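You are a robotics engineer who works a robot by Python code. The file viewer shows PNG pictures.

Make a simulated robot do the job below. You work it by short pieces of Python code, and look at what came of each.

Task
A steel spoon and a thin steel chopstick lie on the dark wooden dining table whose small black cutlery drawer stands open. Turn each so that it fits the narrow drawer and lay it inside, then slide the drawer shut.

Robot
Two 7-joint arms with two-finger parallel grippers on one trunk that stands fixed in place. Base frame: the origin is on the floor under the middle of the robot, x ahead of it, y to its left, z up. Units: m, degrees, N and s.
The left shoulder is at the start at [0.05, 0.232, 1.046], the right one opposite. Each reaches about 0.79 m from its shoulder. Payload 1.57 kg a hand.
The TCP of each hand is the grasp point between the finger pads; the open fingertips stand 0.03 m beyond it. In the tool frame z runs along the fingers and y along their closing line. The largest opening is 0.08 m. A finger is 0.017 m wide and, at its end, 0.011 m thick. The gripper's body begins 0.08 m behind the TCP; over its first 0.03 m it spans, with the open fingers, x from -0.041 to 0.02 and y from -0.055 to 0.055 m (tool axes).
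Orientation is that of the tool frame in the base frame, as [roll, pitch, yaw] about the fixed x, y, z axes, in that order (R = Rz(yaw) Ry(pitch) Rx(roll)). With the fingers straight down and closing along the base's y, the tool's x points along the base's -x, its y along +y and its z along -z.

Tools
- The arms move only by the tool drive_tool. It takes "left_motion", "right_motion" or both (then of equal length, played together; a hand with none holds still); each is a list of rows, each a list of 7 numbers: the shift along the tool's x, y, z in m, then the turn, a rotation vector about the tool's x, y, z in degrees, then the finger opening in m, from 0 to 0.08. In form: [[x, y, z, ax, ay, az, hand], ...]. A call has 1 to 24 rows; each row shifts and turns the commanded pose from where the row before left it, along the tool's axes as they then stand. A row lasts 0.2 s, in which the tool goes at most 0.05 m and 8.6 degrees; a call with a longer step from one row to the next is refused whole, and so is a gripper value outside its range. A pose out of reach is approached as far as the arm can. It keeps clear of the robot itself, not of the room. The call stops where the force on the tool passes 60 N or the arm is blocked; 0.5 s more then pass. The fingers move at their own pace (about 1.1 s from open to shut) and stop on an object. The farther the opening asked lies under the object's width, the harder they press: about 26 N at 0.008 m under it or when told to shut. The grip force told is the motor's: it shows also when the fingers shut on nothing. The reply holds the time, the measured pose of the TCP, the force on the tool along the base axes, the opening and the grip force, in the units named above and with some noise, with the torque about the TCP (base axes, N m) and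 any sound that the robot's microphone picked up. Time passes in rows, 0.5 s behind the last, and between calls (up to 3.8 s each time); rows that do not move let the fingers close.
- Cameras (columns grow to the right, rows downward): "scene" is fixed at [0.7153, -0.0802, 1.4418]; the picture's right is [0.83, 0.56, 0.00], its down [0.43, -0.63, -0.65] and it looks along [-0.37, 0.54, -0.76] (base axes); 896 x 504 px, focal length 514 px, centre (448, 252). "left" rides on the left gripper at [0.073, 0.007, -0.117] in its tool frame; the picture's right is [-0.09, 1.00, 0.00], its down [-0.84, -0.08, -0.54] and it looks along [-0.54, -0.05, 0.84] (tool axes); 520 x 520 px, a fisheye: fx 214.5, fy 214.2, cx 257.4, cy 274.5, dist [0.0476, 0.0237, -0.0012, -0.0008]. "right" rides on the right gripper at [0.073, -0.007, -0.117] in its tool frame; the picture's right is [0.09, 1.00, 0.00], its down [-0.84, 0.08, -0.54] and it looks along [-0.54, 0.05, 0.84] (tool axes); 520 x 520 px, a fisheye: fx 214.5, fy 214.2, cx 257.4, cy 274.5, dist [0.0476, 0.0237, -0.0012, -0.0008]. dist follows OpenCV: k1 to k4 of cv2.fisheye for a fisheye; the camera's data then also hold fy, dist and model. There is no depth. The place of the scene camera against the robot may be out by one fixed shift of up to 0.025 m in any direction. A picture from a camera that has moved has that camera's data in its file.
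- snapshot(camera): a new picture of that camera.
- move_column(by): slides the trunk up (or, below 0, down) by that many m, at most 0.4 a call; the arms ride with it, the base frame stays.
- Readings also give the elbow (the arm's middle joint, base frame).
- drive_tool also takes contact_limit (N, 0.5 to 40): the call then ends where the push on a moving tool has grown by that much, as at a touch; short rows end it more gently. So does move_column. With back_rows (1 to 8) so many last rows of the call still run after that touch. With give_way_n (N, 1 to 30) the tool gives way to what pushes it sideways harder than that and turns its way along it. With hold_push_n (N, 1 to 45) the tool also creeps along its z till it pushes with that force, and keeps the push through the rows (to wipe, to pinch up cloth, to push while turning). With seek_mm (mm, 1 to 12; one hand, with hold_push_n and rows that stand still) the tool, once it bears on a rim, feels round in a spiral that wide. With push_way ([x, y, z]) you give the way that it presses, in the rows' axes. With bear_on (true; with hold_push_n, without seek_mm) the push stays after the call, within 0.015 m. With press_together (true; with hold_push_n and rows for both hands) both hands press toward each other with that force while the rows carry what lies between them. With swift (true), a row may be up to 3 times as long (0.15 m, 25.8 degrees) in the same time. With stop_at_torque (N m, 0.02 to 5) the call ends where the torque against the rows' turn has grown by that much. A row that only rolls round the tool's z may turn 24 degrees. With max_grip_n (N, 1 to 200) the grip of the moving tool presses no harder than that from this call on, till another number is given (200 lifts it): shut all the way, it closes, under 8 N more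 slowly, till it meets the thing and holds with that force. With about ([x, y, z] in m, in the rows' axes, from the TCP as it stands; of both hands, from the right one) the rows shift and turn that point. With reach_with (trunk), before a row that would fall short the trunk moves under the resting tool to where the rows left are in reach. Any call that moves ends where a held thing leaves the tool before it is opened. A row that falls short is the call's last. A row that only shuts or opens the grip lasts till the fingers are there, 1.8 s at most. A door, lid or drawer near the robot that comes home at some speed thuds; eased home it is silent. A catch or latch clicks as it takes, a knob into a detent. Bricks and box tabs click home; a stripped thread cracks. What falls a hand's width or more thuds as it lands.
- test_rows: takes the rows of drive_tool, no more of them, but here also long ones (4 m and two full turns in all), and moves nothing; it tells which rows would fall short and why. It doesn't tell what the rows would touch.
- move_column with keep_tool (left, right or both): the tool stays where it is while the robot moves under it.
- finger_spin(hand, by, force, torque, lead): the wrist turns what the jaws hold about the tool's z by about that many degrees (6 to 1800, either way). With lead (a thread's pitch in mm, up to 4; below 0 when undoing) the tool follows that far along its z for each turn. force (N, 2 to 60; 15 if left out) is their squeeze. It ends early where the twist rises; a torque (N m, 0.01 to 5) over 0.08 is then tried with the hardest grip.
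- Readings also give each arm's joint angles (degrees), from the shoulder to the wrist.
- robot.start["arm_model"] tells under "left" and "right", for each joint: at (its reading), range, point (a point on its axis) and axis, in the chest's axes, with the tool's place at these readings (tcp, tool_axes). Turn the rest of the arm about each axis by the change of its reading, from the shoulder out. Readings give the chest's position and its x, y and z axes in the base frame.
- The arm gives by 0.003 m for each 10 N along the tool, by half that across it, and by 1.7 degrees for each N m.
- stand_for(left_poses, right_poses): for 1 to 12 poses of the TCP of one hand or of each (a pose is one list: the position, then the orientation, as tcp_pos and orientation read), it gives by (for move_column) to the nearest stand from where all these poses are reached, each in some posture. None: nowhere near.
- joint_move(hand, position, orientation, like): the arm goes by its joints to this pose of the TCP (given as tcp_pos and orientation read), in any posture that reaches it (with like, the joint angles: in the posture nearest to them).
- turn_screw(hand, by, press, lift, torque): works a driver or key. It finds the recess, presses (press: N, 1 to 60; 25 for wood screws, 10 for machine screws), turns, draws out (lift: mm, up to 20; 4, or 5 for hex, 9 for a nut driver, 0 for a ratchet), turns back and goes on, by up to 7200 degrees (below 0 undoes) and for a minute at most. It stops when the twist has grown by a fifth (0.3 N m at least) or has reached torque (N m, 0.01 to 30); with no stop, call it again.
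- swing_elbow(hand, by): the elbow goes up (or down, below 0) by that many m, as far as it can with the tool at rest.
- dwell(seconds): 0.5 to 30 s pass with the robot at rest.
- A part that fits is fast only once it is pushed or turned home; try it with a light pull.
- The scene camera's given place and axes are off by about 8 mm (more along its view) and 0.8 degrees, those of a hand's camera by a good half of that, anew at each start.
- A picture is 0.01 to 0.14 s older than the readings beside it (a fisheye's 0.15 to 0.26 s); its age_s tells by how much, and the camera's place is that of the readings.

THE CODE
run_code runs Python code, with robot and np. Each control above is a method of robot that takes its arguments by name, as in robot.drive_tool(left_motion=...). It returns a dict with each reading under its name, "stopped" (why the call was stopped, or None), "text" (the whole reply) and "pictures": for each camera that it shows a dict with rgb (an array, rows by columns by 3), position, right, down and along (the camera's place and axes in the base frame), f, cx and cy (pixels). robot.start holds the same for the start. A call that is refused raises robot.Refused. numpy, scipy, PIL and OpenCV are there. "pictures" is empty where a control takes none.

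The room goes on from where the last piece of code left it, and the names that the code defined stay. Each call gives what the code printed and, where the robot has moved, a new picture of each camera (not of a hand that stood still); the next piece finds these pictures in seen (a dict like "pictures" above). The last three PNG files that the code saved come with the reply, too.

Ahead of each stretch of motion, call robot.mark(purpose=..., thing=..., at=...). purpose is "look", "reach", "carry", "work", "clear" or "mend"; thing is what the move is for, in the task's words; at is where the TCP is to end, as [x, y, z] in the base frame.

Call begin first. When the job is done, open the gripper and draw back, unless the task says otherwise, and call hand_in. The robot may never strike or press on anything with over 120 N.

Request:
begin()

```text
The code runs in /workdir/runs/start0.
clock: 0.0
left_tcp_pos: [0.3511, 0.4486, 0.9839]
left_orientation: [-179.9, 0.0, 180.0]
left_wrist_force: [0.4, 0.9, -0.5]
left_moment: [0.0, 0.0, -0.03]
left_grip_width: 0.08
left_grip_force: 0.1
left_joint angles: [-1.1, 113.7, 10.2, 101.0, 115.1, -93.5, 14.2]
left_elbow: [0.0717, 0.5001, 1.1666]
right_tcp_pos: [0.4045, 0.0676, 0.9818]
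right_orientation: [180.0, 0.0, 179.8]
right_wrist_force: [-1.1, -0.6, 0.0]
right_moment: [-0.01, -0.02, -0.03]
right_grip_width: 0.0802
right_grip_force: 0.1
right_joint angles: [100.5, -3.2, -74.2, 74.0, -83.7, 107.3, -100.3]
right_elbow: [0.3352, -0.1969, 1.1047]
trunk travel left (down, up): [-0.214, 0.229]
chest position: [-0.0008, -0.0009, 1.0456]
chest axes: [[1.0, -0.0002, 0.0], [0.0002, 1.0, 0.0], [0.0, 0.0, 1.0]]
at 0 s; pictures: scene, right, left
```

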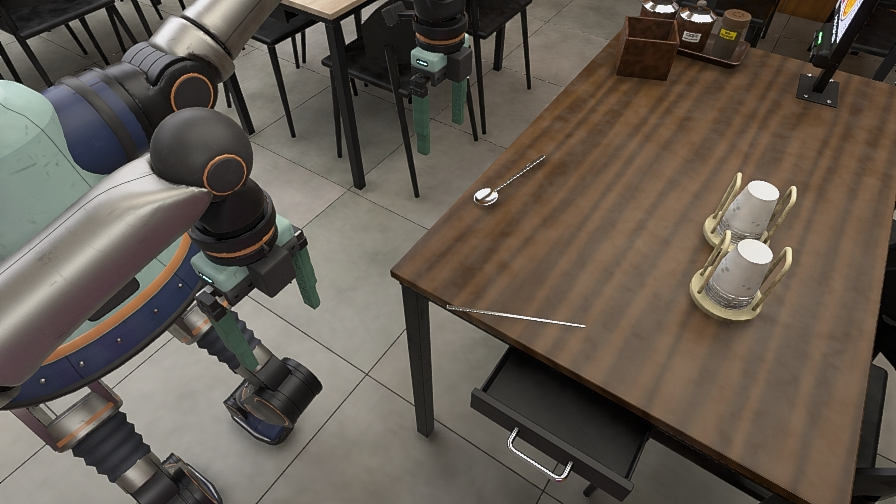

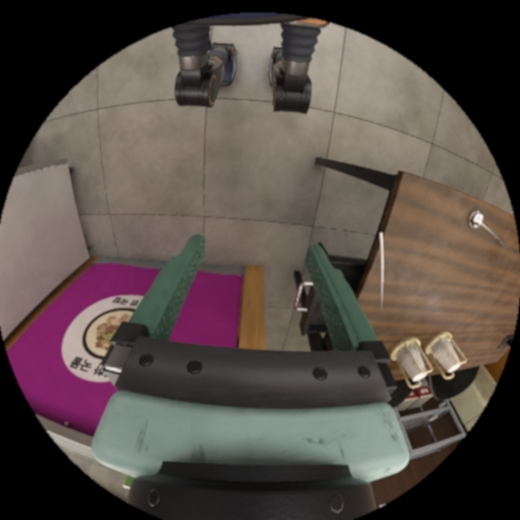

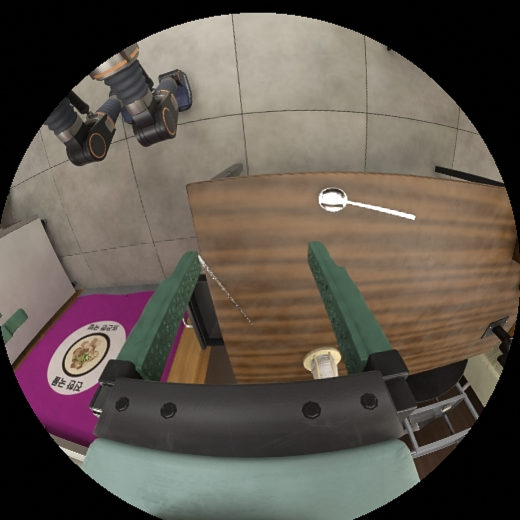

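```python
import cv2, json
from PIL import Image
S=robot.start
print(S.keys())
for k,p in S['pictures'].items():
    print(k,{a:(b if a!='rgb' else b.shape) for a,b in p.items()})
print(S['arm_model'])
def crop(p,x0,y0,x1,y1,s,name):
    im=p['rgb'][y0:y1,x0:x1]
    im=cv2.resize(im,None,fx=s,fy=s,interpolation=cv2.INTER_CUBIC)
    Image.fromarray(im).save(name)
P0=S['pictures']
crop(P0['scene'],380,250,700,504,4,'a.png')
crop(P0['scene'],440,130,580,230,8,'b.png')
crop(P0['right'],270,140,520,400,4,'c.png')
```

```text
dict_keys(['stopped', 'text', 'clock', 'left_tcp_pos', 'left_orientation', 'left_wrist_force', 'left_moment', 'left_grip_width', 'left_grip_force', 'left_joint angles', 'left_elbow', 'right_tcp_pos', 'right_orientation', 'right_wrist_force', 'right_moment', 'right_grip_width', 'right_grip_force', 'right_joint angles', 'right_elbow', 'trunk travel left (down, up)', 'chest position', 'chest axes', 'pictures', 'arm_model'])
scene {'position': array([ 0.7153, -0.0802,  1.4418]), 'right': array([0.827 , 0.5623, 0.    ]), 'down': array([ 0.4276, -0.6289, -0.6493]), 'along': array([-0.3651,  0.537 , -0.7605]), 'f': 514.1, 'cx': 448.0, 'cy': 252.0, 'age_s': 0.072, 'rgb': (504, 896, 3)}
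right {'position': array([0.3309, 0.06  , 1.0979]), 'right': array([-0.0922,  0.9957,  0.0019]), 'down': array([0.8359, 0.0763, 0.5436]), 'along': array([ 0.5411,  0.0516, -0.8394]), 'f': 214.5, 'cx': 257.4, 'cy': 274.5, 'fy': 214.2, 'dist': array([ 0.0476,  0.0237, -0.0012, -0.0008]), 'model': 'fisheye', 'age_s': 0.182, 'rgb': (520, 520, 3)}
left {'position': array([0.2776, 0.4547, 1.0999]), 'right': array([ 0.0926,  0.9957, -0.0021]), 'down': array([ 0.8369, -0.0766,  0.542 ]), 'along': array([ 0.5394, -0.052 , -0.8404]), 'f': 214.5, 'cx': 257.4, 'cy': 274.5, 'fy': 214.2, 'dist': array([ 0.0476,  0.0237, -0.0012, -0.0008]), 'model': 'fisheye', 'age_s': 0.184, 'rgb': (520, 520, 3)}
{'left': {'at': [-1.14, 113.7, 10.16, 101.04, 115.06, -93.54, 14.2], 'range': [[-66.0, 170.0], [-23.0, 147.0], [-147.0, 147.0], [2.0, 144.0], [-164.0, 164.0], [-115.0, 115.0], [-172.0, 172.0]], 'point': [[0.05, 0.1677, 0.0], [0.05, 0.2321, 0.0], [0.0507, 0.313, 0.0355], [0.0721, 0.5003, 0.1212], [0.1643, 0.4957, 0.1353], [0.3518, 0.4482, 0.1473], [0.3518, 0.4482, 0.0923]], 'axis': [[0.0, -1.0, 0.0], [0.9998, 0.0, -0.02], [-0.008, -0.9157, -0.4019], [0.1583, 0.3956, -0.9047], [-0.9676, 0.2449, -0.0622], [-0.2454, -0.9694, 0.0014], [-0.0002, 0.0015, 1.0]], 'slides': [False, False, False, False, False, False, False], 'tcp': [0.3518, 0.4479, -0.0627], 'tool_axes': [[-1.0, 0.0002, -0.0002], [0.0002, 1.0, -0.0015], [0.0002, -0.0015, -1.0]]}, 'right': {'at': [100.54, -3.22, -74.2, 74.0, -83.74, 107.33, -100.33], 'range': [[-66.0, 170.0], [-23.0, 147.0], [-147.0, 147.0], [2.0, 144.0], [-164.0, 164.0], [-115.0, 115.0], [-172.0, 172.0]], 'point': [[0.05, -0.1677, 0.0], [0.05, -0.2321, 0.0], [0.1367, -0.2271, 0.0161], [0.337, -0.1963, 0.059], [0.3721, -0.1149, 0.0882], [0.4054, 0.067, 0.146], [0.4054, 0.0671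, 0.091]], 'axis': [[0.0, -1.0, 0.0], [0.183, 0.0, -0.9831], [0.9816, 0.0561, 0.1827], [-0.161, -0.2718, 0.9488], [0.1717, 0.939, 0.2981], [-0.9837, 0.18, -0.0005], [0.0005, 0.0002, -1.0]], 'slides': [False, False, False, False, False, False, False], 'tcp': [0.4055, 0.0671, -0.064], 'tool_axes': [[-1.0, 0.0007, -0.0005], [0.0007, 1.0, 0.0002], [0.0005, 0.0002, -1.0]]}}
at 0 s; pictures: a.png, b.png, c.png
```

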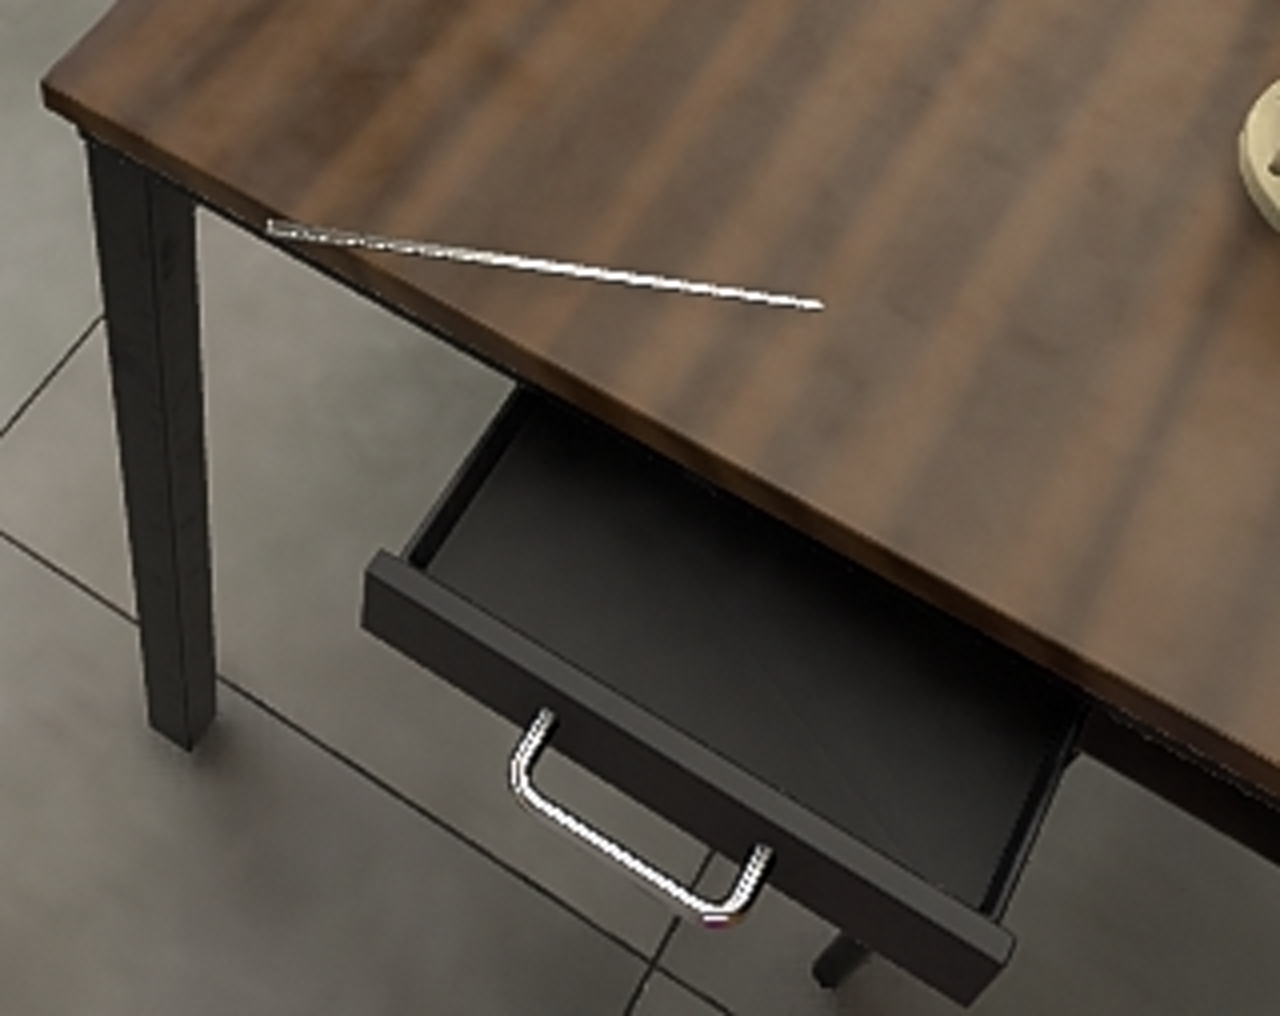

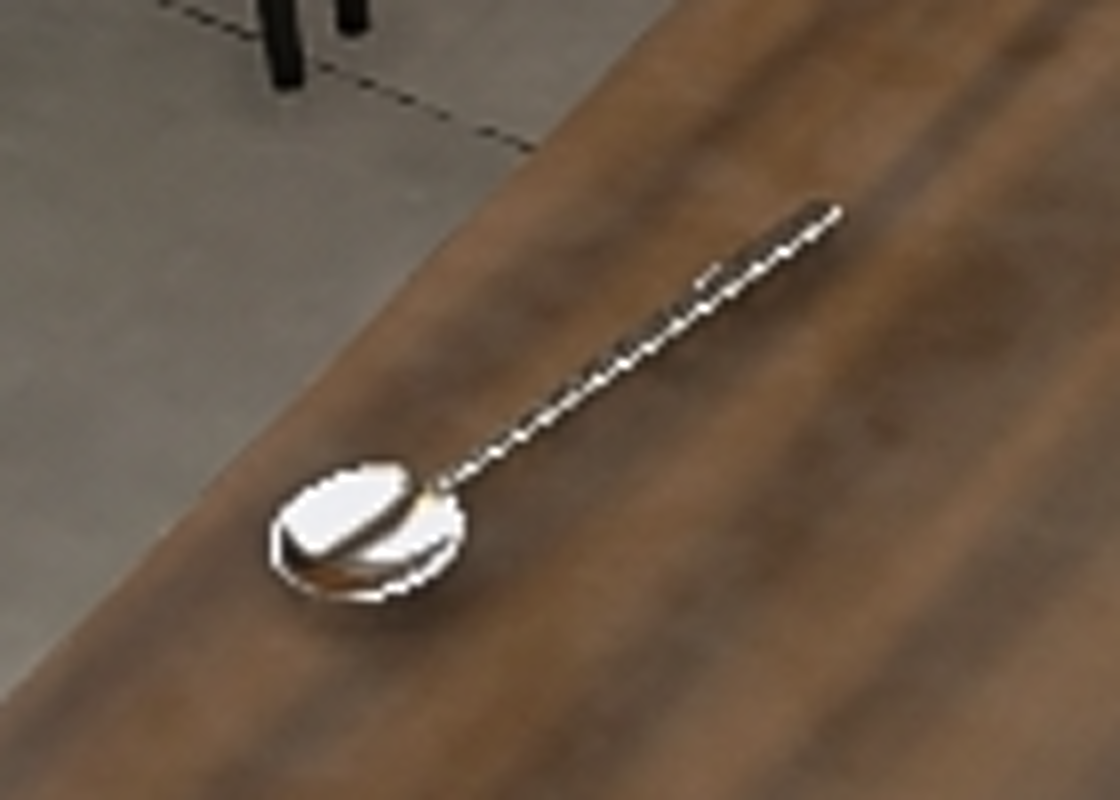

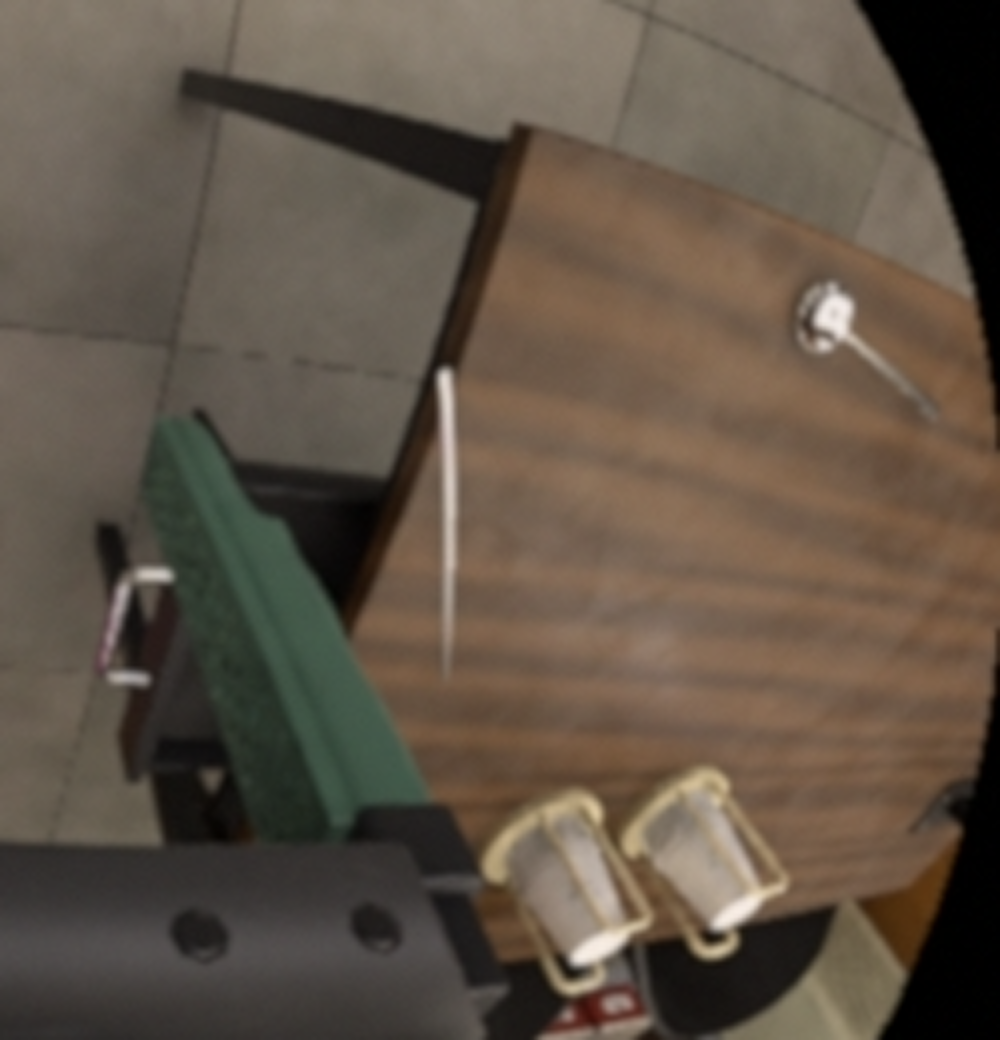

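```python
crop(P0['left'],160,150,440,370,4,'a.png')
def ray(p,u,v):
    if p.get('model')=='fisheye':
        K=np.array([[p['f'],0,p['cx']],[0,p['fy'],p['cy']],[0,0,1.]])
        xd=(u-p['cx'])/p['f']; yd=(v-p['cy'])/p['fy']
        td=np.hypot(xd,yd); t=td; k=p['dist']
        for i in range(30):
            f=t*(1+k[0]*t**2+k[1]*t**4+k[2]*t**6+k[3]*t**8)-td
            df=1+3*k[0]*t**2+5*k[1]*t**4+7*k[2]*t**6+9*k[3]*t**8
            t-=f/df
        d=np.array([np.sin(t)*xd/td,np.sin(t)*yd/td,np.cos(t)])
    else:
        d=np.array([(u-p['cx'])/p['f'],(v-p['cy'])/p['f'],1.])
    w=d[0]*np.array(p['right'])+d[1]*np.array(p['down'])+d[2]*np.array(p['along'])
    return np.array(p['position']),w/np.linalg.norm(w)
def proj(p,X):
    d=np.array(X)-p['position']
    x,y,z=d@p['right'],d@p['down'],d@p['along']
    if p.get('model')=='fisheye':
        r=np.hypot(x,y);t=np.arctan2(r,z);k=p['dist']
        td=t*(1+k[0]*t**2+k[1]*t**4+k[2]*t**6+k[3]*t**8)
        return np.array([p['cx']+p['f']*td*x/r,p['cy']+p['fy']*td*y/r])
    return np.array([p['cx']+p['f']*x/z,p['cy']+p['f']*y/z])
def onz(p,u,v,z):
    o,d=ray(p,u,v); return o+d*(z-o[2])/d[2]
def tri(obs):
    A=np.zeros((3,3));b=np.zeros(3);rs=[ray(*o) for o in obs]
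    for o,d in rs:
        M=np.eye(3)-np.outer(d,d);A+=M;b+=M@o
    X=np.linalg.solve(A,b)
    return X,[round(float(np.linalg.norm(np.cross(X-o,d))),4) for o,d in rs]
np.set_printoptions(precision=4,suppress=True)
sc,L0,R0=P0['scene'],P0['left'],P0['right']
pts={'corner':[(sc,390.5,270),(R0,400,171.5),(L0,186.5,184)],
'chop_thick':[(sc,447,306.5),(R0,381,232),(L0,199,255)],
'chop_tip':[(sc,585.5,326),(R0,381.5,311),(L0,252,324)],
'spoon_end':[(sc,544.5,155.5),(R0,504,244.5),(L0,415.5,217.5)],
'spoon_bowl':[(sc,485.5,196),(R0,476.5,219),(L0,333,199)]}
for k,o in pts.items():
    print(k,tri(o),tri(o[1:]))
```

```text
corner (array([0.3186, 0.3259, 0.7306]), [0.0053, 0.0058, 0.0015]) (array([0.3206, 0.3251, 0.7232]), [0.001, 0.001])
chop_thick (array([0.4468, 0.3196, 0.7366]), [0.0047, 0.0053, 0.0089]) (array([0.4509, 0.3211, 0.7312]), [0.0064, 0.0064])
chop_tip (array([0.6467, 0.4078, 0.7395]), [0.0025, 0.0028, 0.0017]) (array([0.6455, 0.4065, 0.7396]), [0.0019, 0.0019])
spoon_end (array([0.4003, 0.7533, 0.7416]), [0.0029, 0.0038, 0.0032]) (array([0.4042, 0.7644, 0.7325]), [0.001, 0.001])
spoon_bowl (array([0.3628, 0.5734, 0.7428]), [0.0032, 0.0033, 0.0031]) (array([0.3652, 0.5773, 0.7367]), [0.0016, 0.0016])
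at 0 s; pictures: a.png
```

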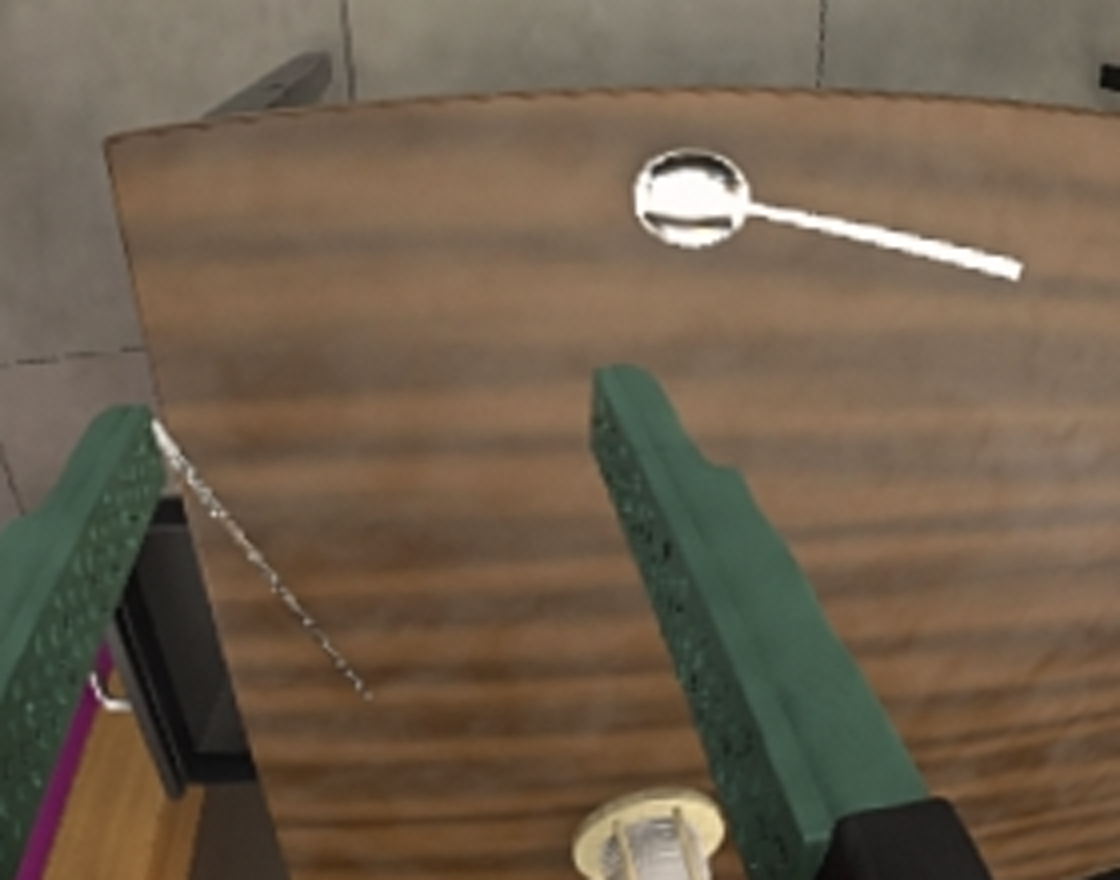

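```python
def avg(cam,n=4):
    ps=[robot.snapshot(camera=cam)['pictures'][cam] for i in range(n)]
    p=dict(ps[0]); p['rgb']=np.mean([q['rgb'].astype(float) for q in ps],0).round().astype(np.uint8)
    for k in ['position','right','down','along']:
        p[k]=np.mean([q[k] for q in ps],0)
    return p
sc=avg('scene');L0=avg('left');R0=avg('right')
def crop(p,x0,y0,x1,y1,s,name,gamma=1,grid=10,marks=()):
    im=p['rgb'][y0:y1,x0:x1].astype(float)/255
    im=(im**gamma*255).astype(np.uint8)
    im=cv2.resize(im,None,fx=s,fy=s,interpolation=cv2.INTER_CUBIC)
    if grid:
        for u in range((x0//grid+1)*grid,x1,grid):
            X=int((u-x0+.5)*s); cv2.line(im,(X,0),(X,8),(255,255,0),1); cv2.putText(im,str(u),(X-12,20),0,.35,(255,255,0),1)
        for v in range((y0//grid+1)*grid,y1,grid):
            Y=int((v-y0+.5)*s); cv2.line(im,(0,Y),(8,Y),(255,255,0),1); cv2.putText(im,str(v),(10,Y+4),0,.35,(255,255,0),1)
    for m in marks:
        u,v=proj(p,m) if len(m)==3 else m
        cv2.circle(im,(int((u-x0+.5)*s),int((v-y0+.5)*s)),3,(255,0,0),-1)
    Image.fromarray(im).save(name)
crop(sc,460,330,670,504,6,'a.png',.5)
crop(R0,280,230,400,360,8,'b.png',.5)
crop(L0,170,245,270,365,8,'c.png',.5)
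```

```text
at 0 s; pictures: a.png, b.png, c.png
```

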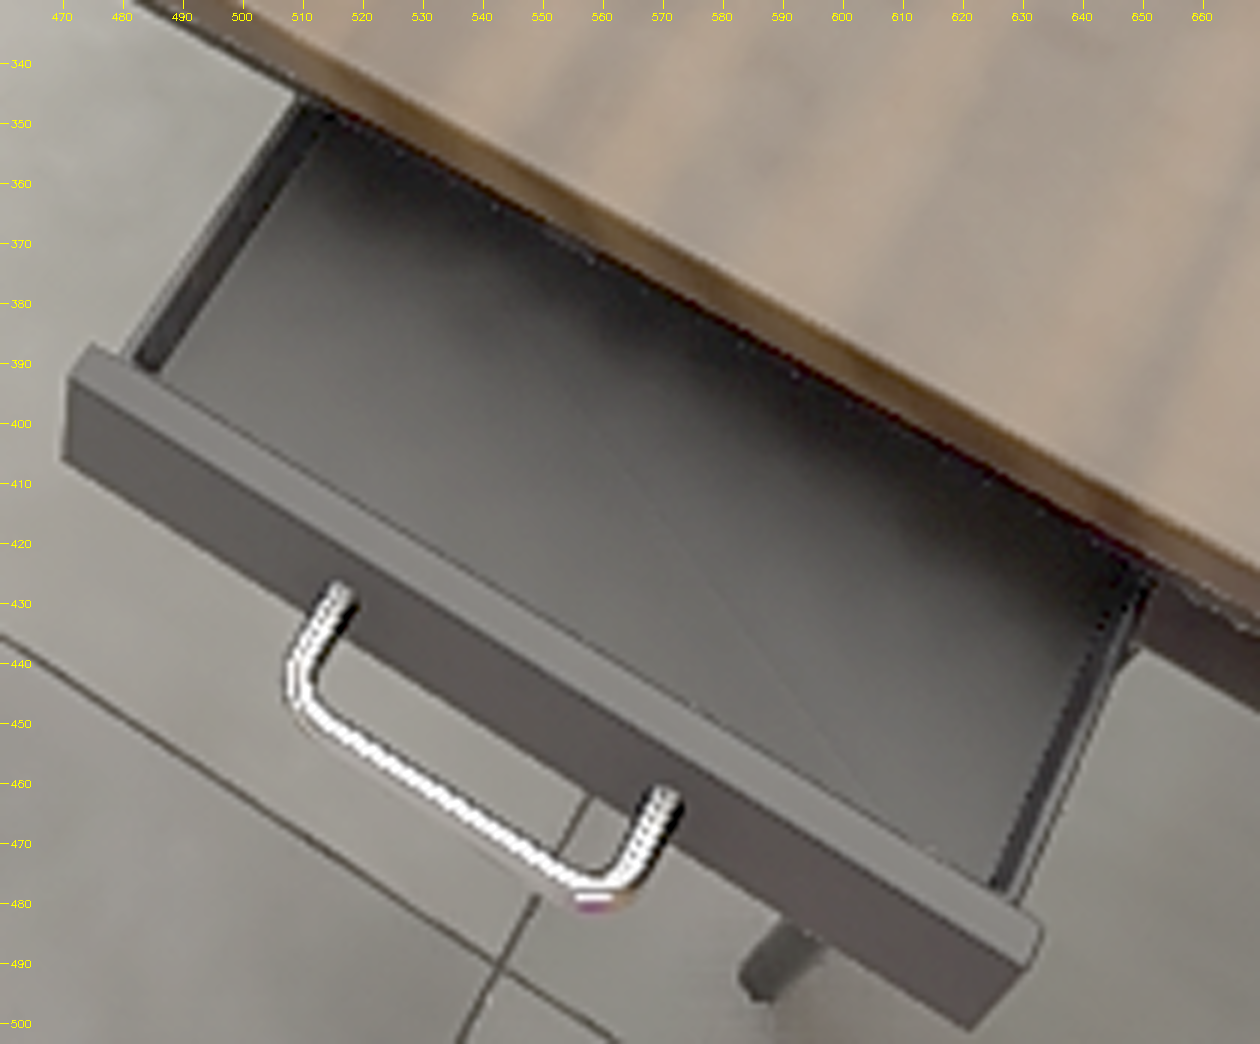

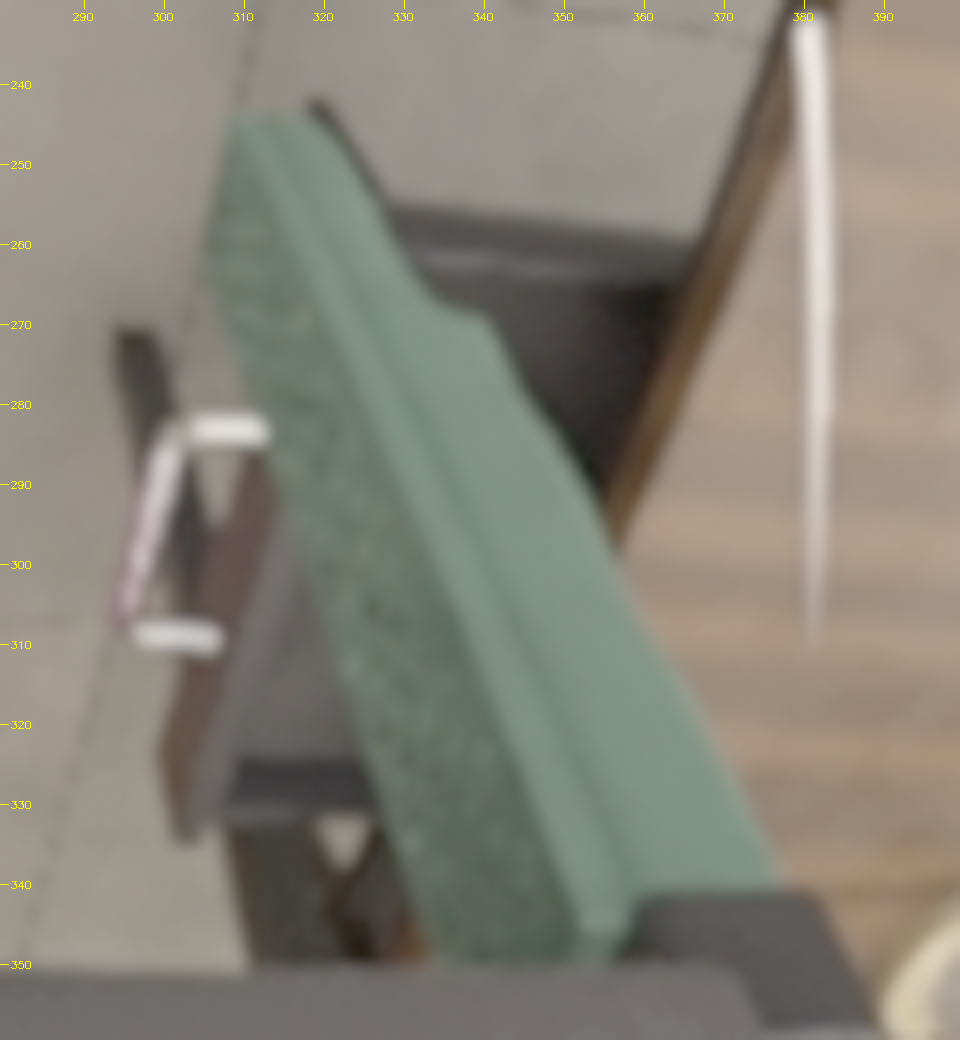

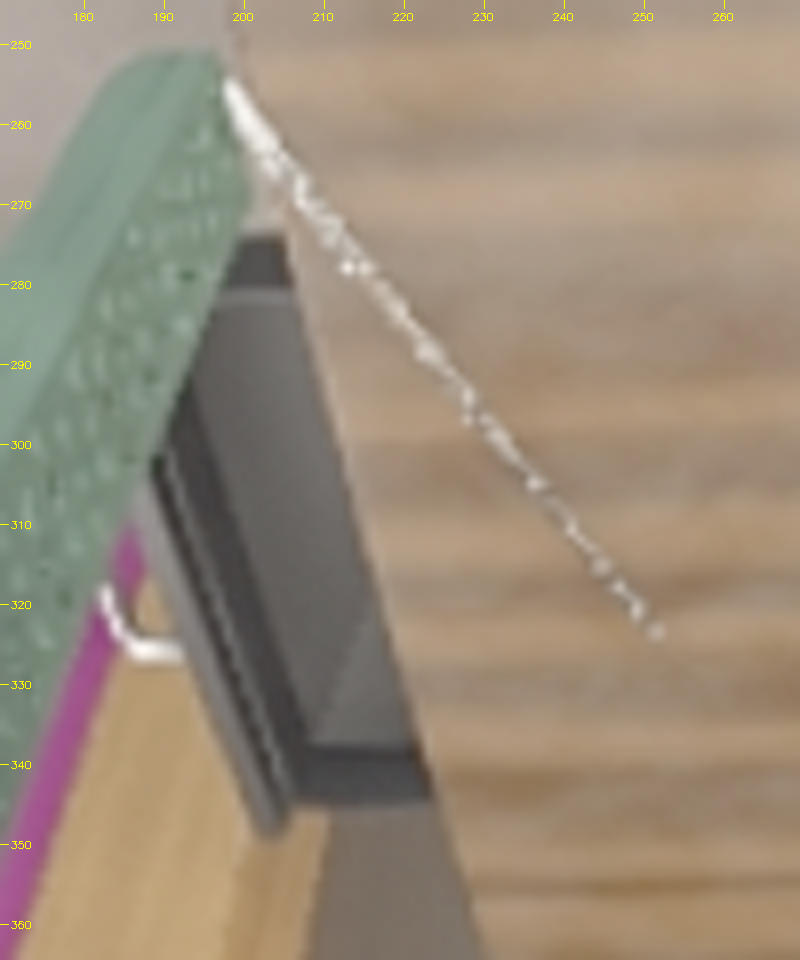

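```python
pts.update({'pan_ff':[(sc,630.5,490.7),(R0,301.5,334.5),(L0,201.7,349)],
'pan_fb':[(sc,633.5,484.5),(R0,304.5,334.5),(L0,205,349)],
'pan_fbot':[(sc,621,501.3),(R0,299,322.5)],
'post_far':[(sc,571,462),(R0,307.3,309.3)],
'post_near':[(sc,516.7,428),(R0,313,283.3)],
'h_far':[(sc,559.5,478.3),(R0,295.7,307.7),(L0,186,325.3)],
'h_near':[(sc,509.5,445),(R0,302,284)],
'floor_far':[(L0,208,337.3),(L0,208,337.3)]})
del pts['floor_far']
for k,o in pts.items():
    print(k,tri(o))
crop(sc,180,0,520,450,3,'a.png',.8,20)
crop(R0,160,80,520,280,4,'b.png',.8,20)
crop(L0,60,80,460,280,3,'c.png',.8,20)
```

```text
corner (array([0.3186, 0.3259, 0.7306]), [0.0053, 0.0058, 0.0015])
chop_thick (array([0.4468, 0.3196, 0.7366]), [0.0047, 0.0053, 0.0089])
chop_tip (array([0.6467, 0.4078, 0.7395]), [0.0025, 0.0028, 0.0017])
spoon_end (array([0.4003, 0.7533, 0.7416]), [0.0029, 0.0038, 0.0032])
spoon_bowl (array([0.3628, 0.5734, 0.7428]), [0.0032, 0.0033, 0.0031])
pan_ff (array([0.8015, 0.2328, 0.6872]), [0.0047, 0.0069, 0.0051])
pan_fb (array([0.8024, 0.243 , 0.6863]), [0.0046, 0.007, 0.005])
pan_fbot (array([0.807 , 0.2392, 0.6228]), [0.0013, 0.0013])
post_far (array([0.721 , 0.2384, 0.6541]), [0.0002, 0.0002])
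post_near (array([0.629 , 0.2339, 0.6578]), [0.0023, 0.0023])
h_far (array([0.7142, 0.2008, 0.6659]), [0.0037, 0.0054, 0.0039])
h_near (array([0.6329, 0.2048, 0.6588]), [0.002, 0.002])
at 0 s; pictures: a.png, b.png, c.png
```

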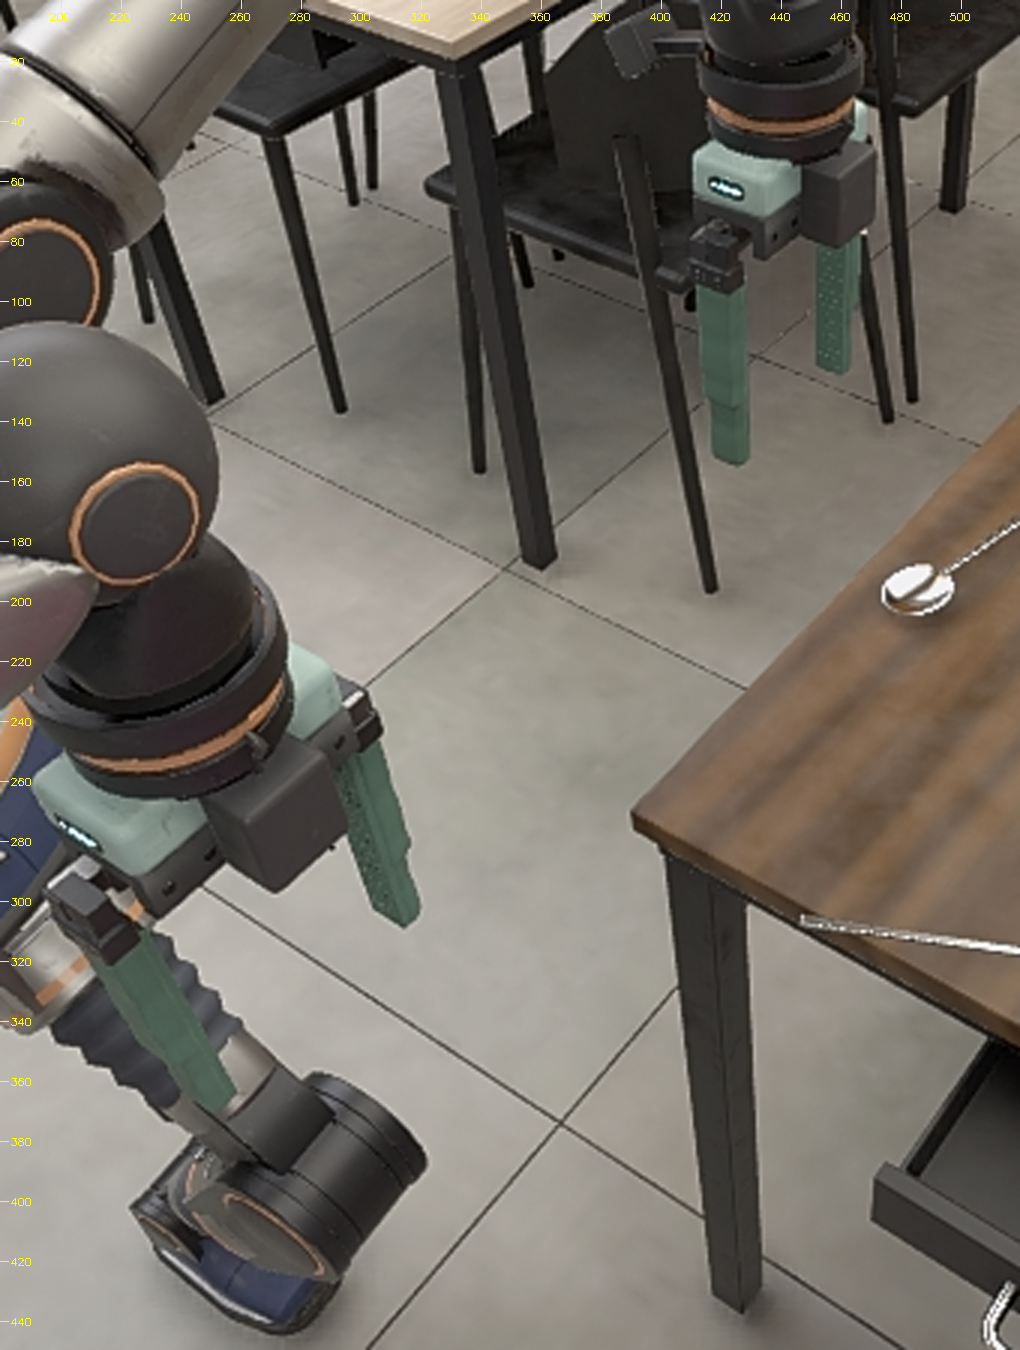

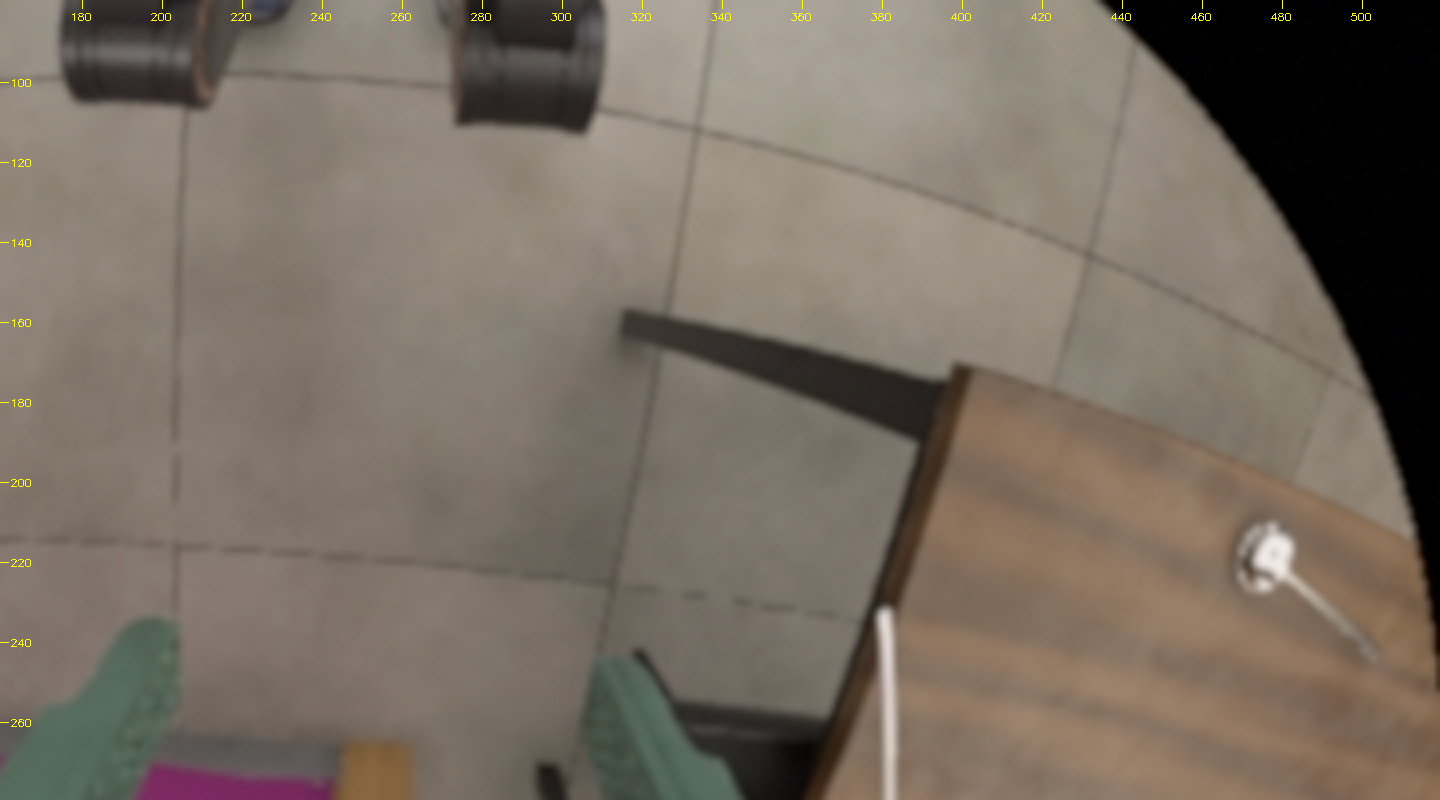

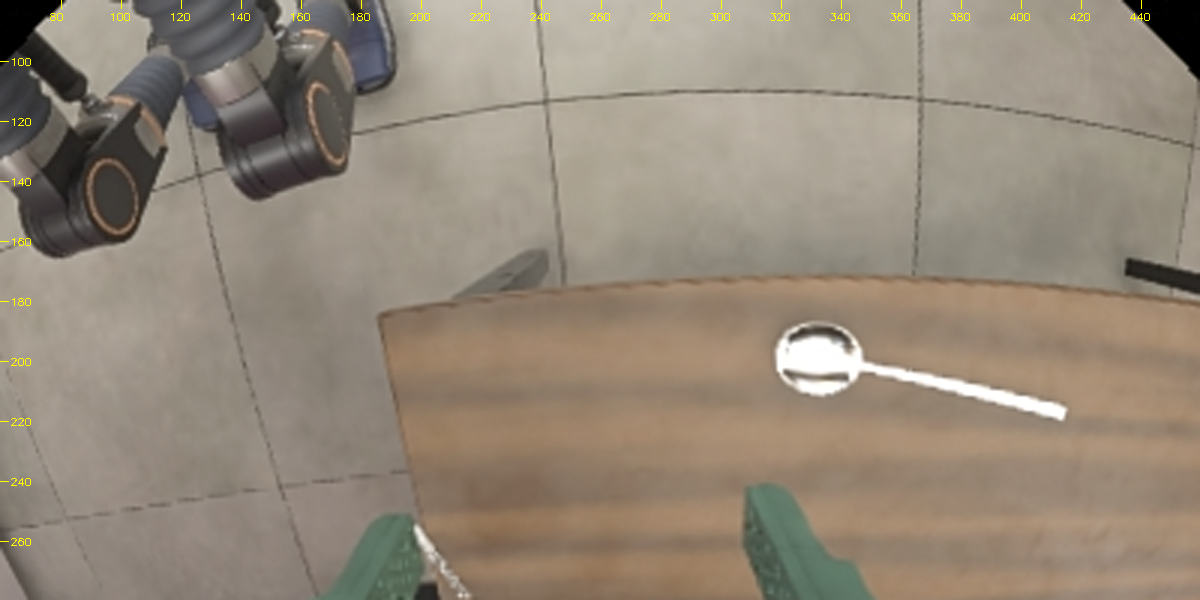

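```python
from scipy.spatial.transform import Rotation as Rot
from scipy.optimize import least_squares
sc['cam']='scene';L0['cam']='left';R0['cam']='right'
CI={'scene':0,'left':1,'right':2}
def corr(p,c):
    q=dict(p); e=c[CI[p['cam']]]
    M=np.stack([p['right'],p['down'],p['along']],1)
    U,_,Vt=np.linalg.svd(M);M=U@Vt
    q['position']=p['position']+M@e[:3]
    M2=M@Rot.from_rotvec(e[3:]).as_matrix()
    q['right'],q['down'],q['along']=M2.T
    return q
def RM(o): return Rot.from_euler('xyz',o,degrees=True).as_matrix()
for h,p in (('left',L0),('right',R0)):
    T=np.array(S[h+'_tcp_pos']);R=RM(S[h+'_orientation'])
    for s in(-1,1):
        print(h,s,proj(p,T+R@[.0085,s*.04,.03]),proj(sc,T+R@[0,s*.045,.03]))
OBS={'corner':[(sc,390.3,270.3),(R0,402.3,171.3),(L0,185.7,184)],
'chop_thick':[(sc,446.8,305.8),(R0,380.5,231)],
'chop_tip':[(sc,585.3,325.8),(R0,381.3,310.5),(L0,252.3,324)],
'spoon_end':[(sc,544,155.2),(R0,504,244),(L0,415,217.2)],
'spoon_bowl':[(sc,485.5,196),(R0,475.7,218.7),(L0,332.7,199)],
'pan_ff':[(sc,630.5,490.7),(R0,301.5,334.5),(L0,201.7,349)],
'pan_fb':[(sc,633.5,484.5),(R0,304.5,334.5),(L0,205,349)],
'pan_fbot':[(sc,621,501.3),(R0,299,322.5)],
'post_far':[(sc,571,462),(R0,307.3,309.3)],
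'h_far':[(sc,559.5,478.3),(R0,295.7,307.7),(L0,186,325.3)],
'h_near':[(sc,509.5,445),(R0,302,284)],
'J1':[(sc,366.5,374),(R0,334,112),(L0,242.2,113)],
'J2':[(sc,348,188.5),(R0,432,143),(L0,366.5,112.7)],
'J3':[(sc,542.3,490.5),(R0,313,225)],
'J4':[(R0,203.5,216),(L0,153,241.5)],
'J6':[(L0,457,128),(sc,432,118)],
}
KN=[]
def tp(st,h,v): return np.array(st[h+'_tcp_pos'])+RM(st[h+'_orientation'])@np.array(v)
KN=[(sc,tp(S,'right',[0,.045,.028]),(312.5,304.5)),(sc,tp(S,'right',[0,-.045,.028]),(251,364.5)),(sc,tp(S,'left',[0,.045,.028]),(457.5,121.5)),(sc,tp(S,'left',[0,-.045,.028]),(423.3,151))]
def BA(OBS,KN,zfix={}):
    names=list(OBS)
    X0=np.array([tri(OBS[n])[0] for n in names])
    sig=np.array([[.012,.012,.015,.01,.01,.01],[.003,.003,.004,.006,.006,.006],[.003,.003,.004,.006,.006,.006]])
    def res(v):
        c=v[:18].reshape(3,6);X=v[18:].reshape(-1,3);r=[(c/sig).ravel()]
        cache={}
        def C(p):
            if id(p) not in cache: cache[id(p)]=corr(p,c)
            return cache[id(p)]
        for n,x in zip(names,X):
            for p,u,w in OBS[n]: r.append((proj(C(p),x)-[u,w])/.6)
            if n[0]=='J': r.append([x[2]/.002])
            if n in zfix: r.append([(x[2]-zfix[n])/.001])
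        for p,x,uv in KN: r.append((proj(C(p),x)-uv)/1.2)
        return np.concatenate(r)
    s=least_squares(res,np.r_[np.zeros(18),X0.ravel()],loss='soft_l1',f_scale=2,x_scale=.01)
    c=s.x[:18].reshape(3,6);X=dict(zip(names,s.x[18:].reshape(-1,3)))
    print(c)
    for n in names: print(n,X[n],[tuple((proj(corr(p,c),X[n])-[u,w]).round(1).tolist()) for p,u,w in OBS[n]])
    print([(proj(corr(p,c),x)-uv).round(1) for p,x,uv in KN])
    return c,X
CC,XX=BA(OBS,KN)
```

```text
left -1 [205.4465 246.7972] [428.3563 155.5935]
left 1 [310.9841 237.9197] [461.5617 125.5813]
right -1 [205.8224 237.5887] [258.6883 366.4668]
right 1 [311.1602 246.7621] [318.5229 307.87  ]
[[-0.0168 -0.0023  0.0094 -0.0081  0.0323 -0.0075]
 [ 0.0004  0.007   0.005   0.0106  0.0194 -0.0158]
 [ 0.0034  0.0039  0.0006 -0.0106  0.0003 -0.0038]]
corner [0.327  0.3309 0.7296] [(-1.2, 0.3), (0.3, 0.3), (0.5, 0.3)]
chop_thick [0.4503 0.3255 0.7292] [(-0.2, 0.6), (0.8, 0.1)]
chop_tip [0.6564 0.4183 0.7333] [(0.1, -0.0), (0.0, -0.2), (-0.1, 0.1)]
spoon_end [0.4059 0.7758 0.7259] [(0.0, -0.6), (-0.5, -1.1), (-0.1, 0.6)]
spoon_bowl [0.3701 0.584  0.7328] [(-0.6, 0.2), (-0.1, 0.2), (0.4, 0.2)]
pan_ff [0.8152 0.2425 0.6793] [(0.2, -0.2), (-0.3, 0.0), (-0.2, -0.3)]
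pan_fb [0.816  0.253  0.6785] [(0.1, -0.1), (-0.0, 0.1), (-0.3, -0.4)]
pan_fbot [0.8168 0.2429 0.6266] [(0.1, -0.1), (-0.2, -0.1)]
post_far [0.7301 0.2413 0.6571] [(0.2, -0.4), (-1.0, -0.3)]
h_far [0.726  0.2095 0.659 ] [(0.2, -0.0), (0.2, 0.1), (-0.6, -0.5)]
h_near [0.6421 0.2095 0.661 ] [(-0.2, 0.2), (0.6, 0.2)]
J1 [ 0.1187  0.4033 -0.001 ] [(-3.5, -1.6), (-0.5, 1.5), (0.4, 5.1)]
J2 [0.0793 1.0065 0.0009] [(111.0, 54.8), (1.6, -4.4), (-0.1, -1.2)]
J3 [ 0.7242  0.4047 -0.0009] [(-0.3, -0.5), (-1.0, 3.1)]
J4 [ 0.7076 -0.1897 -0.0003] [(0.4, -0.5), (-0.4, 0.7)]
J6 [-0.4337  1.5886  0.0002] [(0.0, -87.6), (1.4, 0.5)]
[array([0.6, 0.6]), array([0.8, 0.9]), array([-0.6, -1.2]), array([ 0.4, -0.7])]
at 0 s; pictures: none, as the robot has not moved
```

```python
OBS['J2']=OBS['J2'][1:]; del OBS['J6']
CC,XX=BA(OBS,KN)
scc,Lc,Rc=[corr(p,CC) for p in (sc,L0,R0)]
for p,uv in [(scc,(348,188.5)),(scc,(432,118)),(scc,(246,139)),(Lc,(457,128)),(Lc,(126.3,138.5))]: print(onz(p,*uv,0))
for h,p in (('left',Lc),('right',Rc)):
    for s in(-1,1): print(h,s,proj(p,tp(S,h,[.0085,s*.04,.03])))
```

```text
[[-0.0017  0.0089  0.0097  0.0075  0.0092  0.004 ]
 [ 0.0014  0.      0.0053  0.0012  0.0075 -0.0024]
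 [ 0.0033  0.0032 -0.0059 -0.0037 -0.0043  0.0007]]
corner [0.3215 0.3315 0.7312] [(-0.2, 0.2), (0.3, 0.0), (0.1, 0.0)]
chop_thick [0.4455 0.323  0.7326] [(-0.1, 0.4), (0.5, 0.1)]
chop_tip [0.6505 0.4126 0.7363] [(0.1, -0.2), (-0.4, -0.4), (0.0, 0.3)]
spoon_end [0.4029 0.7592 0.7387] [(0.1, -0.3), (-0.1, -0.6), (-0.1, 0.3)]
spoon_bowl [0.3665 0.5778 0.7406] [(0.1, 0.1), (0.1, 0.3), (-0.1, -0.3)]
pan_ff [0.8058 0.2366 0.6848] [(-0.1, -0.0), (-0.3, 0.3), (0.3, -0.1)]
pan_fb [0.8064 0.2469 0.6841] [(-0.1, 0.0), (-0.1, 0.3), (0.2, -0.2)]
pan_fbot [0.8061 0.2373 0.6329] [(0.0, -0.0), (-0.0, -0.0)]
post_far [0.7222 0.2369 0.6614] [(0.2, -0.3), (-0.9, -0.2)]
h_far [0.7181 0.2051 0.6636] [(-0.1, 0.1), (0.3, 0.2), (0.0, -0.1)]
h_near [0.6356 0.2064 0.6643] [(-0.2, 0.3), (0.7, 0.2)]
J1 [ 0.0994  0.4045 -0.    ] [(0.1, -0.0), (-0.0, -0.3), (-0.1, 0.1)]
J2 [0.1001 1.0052 0.0001] [(-0.2, 0.1), (0.1, -0.1)]
J3 [ 0.6972  0.4013 -0.0001] [(-0.0, -0.1), (-0.1, 0.1)]
J4 [ 0.6977 -0.1973 -0.    ] [(0.1, -0.1), (-0.0, 0.1)]
[array([ 0.1, -0.1]), array([ 0. , -0.3]), array([ 0.1, -0.2]), array([0.8, 0.2])]
[-0.5008  1.0104  0.    ]
[-0.498   1.6107  0.    ]
[-1.103   1.0053  0.    ]
[0.099 1.609 0.   ]
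[ 0.1045 -0.1941  0.    ]
left -1 [200.3157 246.0185]
left 1 [309.3174 237.055 ]
right -1 [204.5211 234.1926]
right 1 [306.2181 242.8144]
at 0 s; pictures: none, as the robot has not moved
```

```python
print('panel near',onz(scc,471,392.3,.6845),onz(scc,475,386.3,.6845),onz(scc,470,406,.633))
for z in (.675,.68):
  print(z,'side near top',onz(scc,481,388.5,z),onz(scc,509,346,z),onz(Lc,202,281.3,z),onz(Rc,345,262.5,z))
  print(z,'side far top',onz(scc,628,479,z),onz(scc,650,428,z),onz(Lc,215,345,z),onz(Rc,315,331,z))
for z in (.635,.64,.645):
  print(z,'floor near',onz(scc,486.3,391,z),onz(scc,513,351,z))
  print(z,'floor far',onz(scc,624,475.5,z),onz(scc,641,437,z),onz(Lc,208,337.3,z),onz(Lc,221,337.5,z),onz(Rc,316,324.3,z))
print('edge',[onz(scc,*uv,.732) for uv in [(390.3,270.3),(500,331.5),(600,386),(669,424)]])
print('edgeL',[onz(Lc,*uv,.732) for uv in [(185.7,184),(205,274),(223.5,344)]])
def ortho(p,x0,x1,y0,y1,z,res,name,gamma=1,step=.02):
    xs=np.arange(x0,x1,res);ys=np.arange(y1,y0,-res)
    G=np.stack(list(np.meshgrid(xs,ys))+[np.full((len(ys),len(xs)),z)],-1).reshape(-1,3)
    uv=proj(p,G).reshape(2,len(ys),len(xs)).astype(np.float32)
    im=cv2.remap(p['rgb'],uv[0],uv[1],cv2.INTER_CUBIC)
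    im=((im/255.)**gamma*255).astype(np.uint8)
    for x in np.arange(np.ceil(x0/step)*step,x1,step):
        X=int(round((x-x0)/res));cv2.line(im,(X,0),(X,8),(255,255,0),1);cv2.putText(im,'%.2f'%x,(X-14,20),0,.35,(255,255,0),1)
        for y in np.arange(np.ceil(y0/step)*step,y1,step):
            cv2.circle(im,(X,int(round((y1-y)/res))),1,(0,255,255),-1)
    for y in np.arange(np.ceil(y0/step)*step,y1,step):
        Y=int(round((y1-y)/res));cv2.line(im,(0,Y),(8,Y),(255,255,0),1);cv2.putText(im,'%.2f'%y,(10,Y+4),0,.35,(255,255,0),1)
    if name: Image.fromarray(im).save(name)
    return im
ims=[ortho(p,.32,.46,.53,.79,.739,.0003,None) for p in (scc,Lc,Rc)]
Image.fromarray(np.hstack(ims)).save('a.png')
ims=[ortho(p,.41,.69,.30,.43,.734,.0003,None) for p in (scc,Lc,Rc)]
Image.fromarray(np.vstack(ims)).save('b.png')
ortho(scc,.25,1.05,.1,.9,.732,.0008,'c.png',.8,.05);
```

```text
panel near [0.5482 0.2375 0.6845] [0.5481 0.2495 0.6845] [0.548  0.2384 0.633 ]
0.675 side near top [0.5558 0.2558 0.675 ] [0.5549 0.3474 0.675 ] [0.5578 0.2982 0.675 ] [0.5558 0.2955 0.675 ]
0.675 side far top [0.7985 0.2538 0.675 ] [0.7994 0.3423 0.675 ] [0.7993 0.2793 0.675 ] [0.798 0.28  0.675]
0.68 side near top [0.5568 0.2535 0.68  ] [0.556  0.3446 0.68  ] [0.5545 0.3    0.68  ] [0.5532 0.2928 0.68  ]
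0.68 side far top [0.798  0.2515 0.68  ] [0.7988 0.3395 0.68  ] [0.7931 0.2814 0.68  ] [0.7925 0.2775 0.68  ]
0.635 floor near [0.557  0.2748 0.635 ] [0.5572 0.3653 0.635 ]
0.635 floor far [0.7963 0.273  0.635 ] [0.7971 0.343  0.635 ] [0.8074 0.2477 0.635 ] [0.8102 0.2914 0.635 ] [0.8094 0.2949 0.635 ]
0.64 floor near [0.558  0.2725 0.64  ] [0.5582 0.3625 0.64  ]
0.64 floor far [0.7957 0.2708 0.64  ] [0.7966 0.3403 0.64  ] [0.8017 0.2499 0.64  ] [0.8044 0.2932 0.64  ] [0.8043 0.2924 0.64  ]
0.645 floor near [0.559  0.2703 0.645 ] [0.5592 0.3597 0.645 ]
0.645 floor far [0.7952 0.2686 0.645 ] [0.796  0.3377 0.645 ] [0.796  0.2522 0.645 ] [0.7987 0.295  0.645 ] [0.7992 0.2899 0.645 ]
edge [array([0.3218, 0.3316, 0.732 ]), array([0.5423, 0.33  , 0.732 ]), array([0.7106, 0.3307, 0.732 ]), array([0.813 , 0.3305, 0.732 ])]
edgeL [array([0.3213, 0.3316, 0.732 ]), array([0.5029, 0.3301, 0.732 ]), array([0.7256, 0.3274, 0.732 ])]
at 0 s; pictures: a.png, b.png, c.png
```

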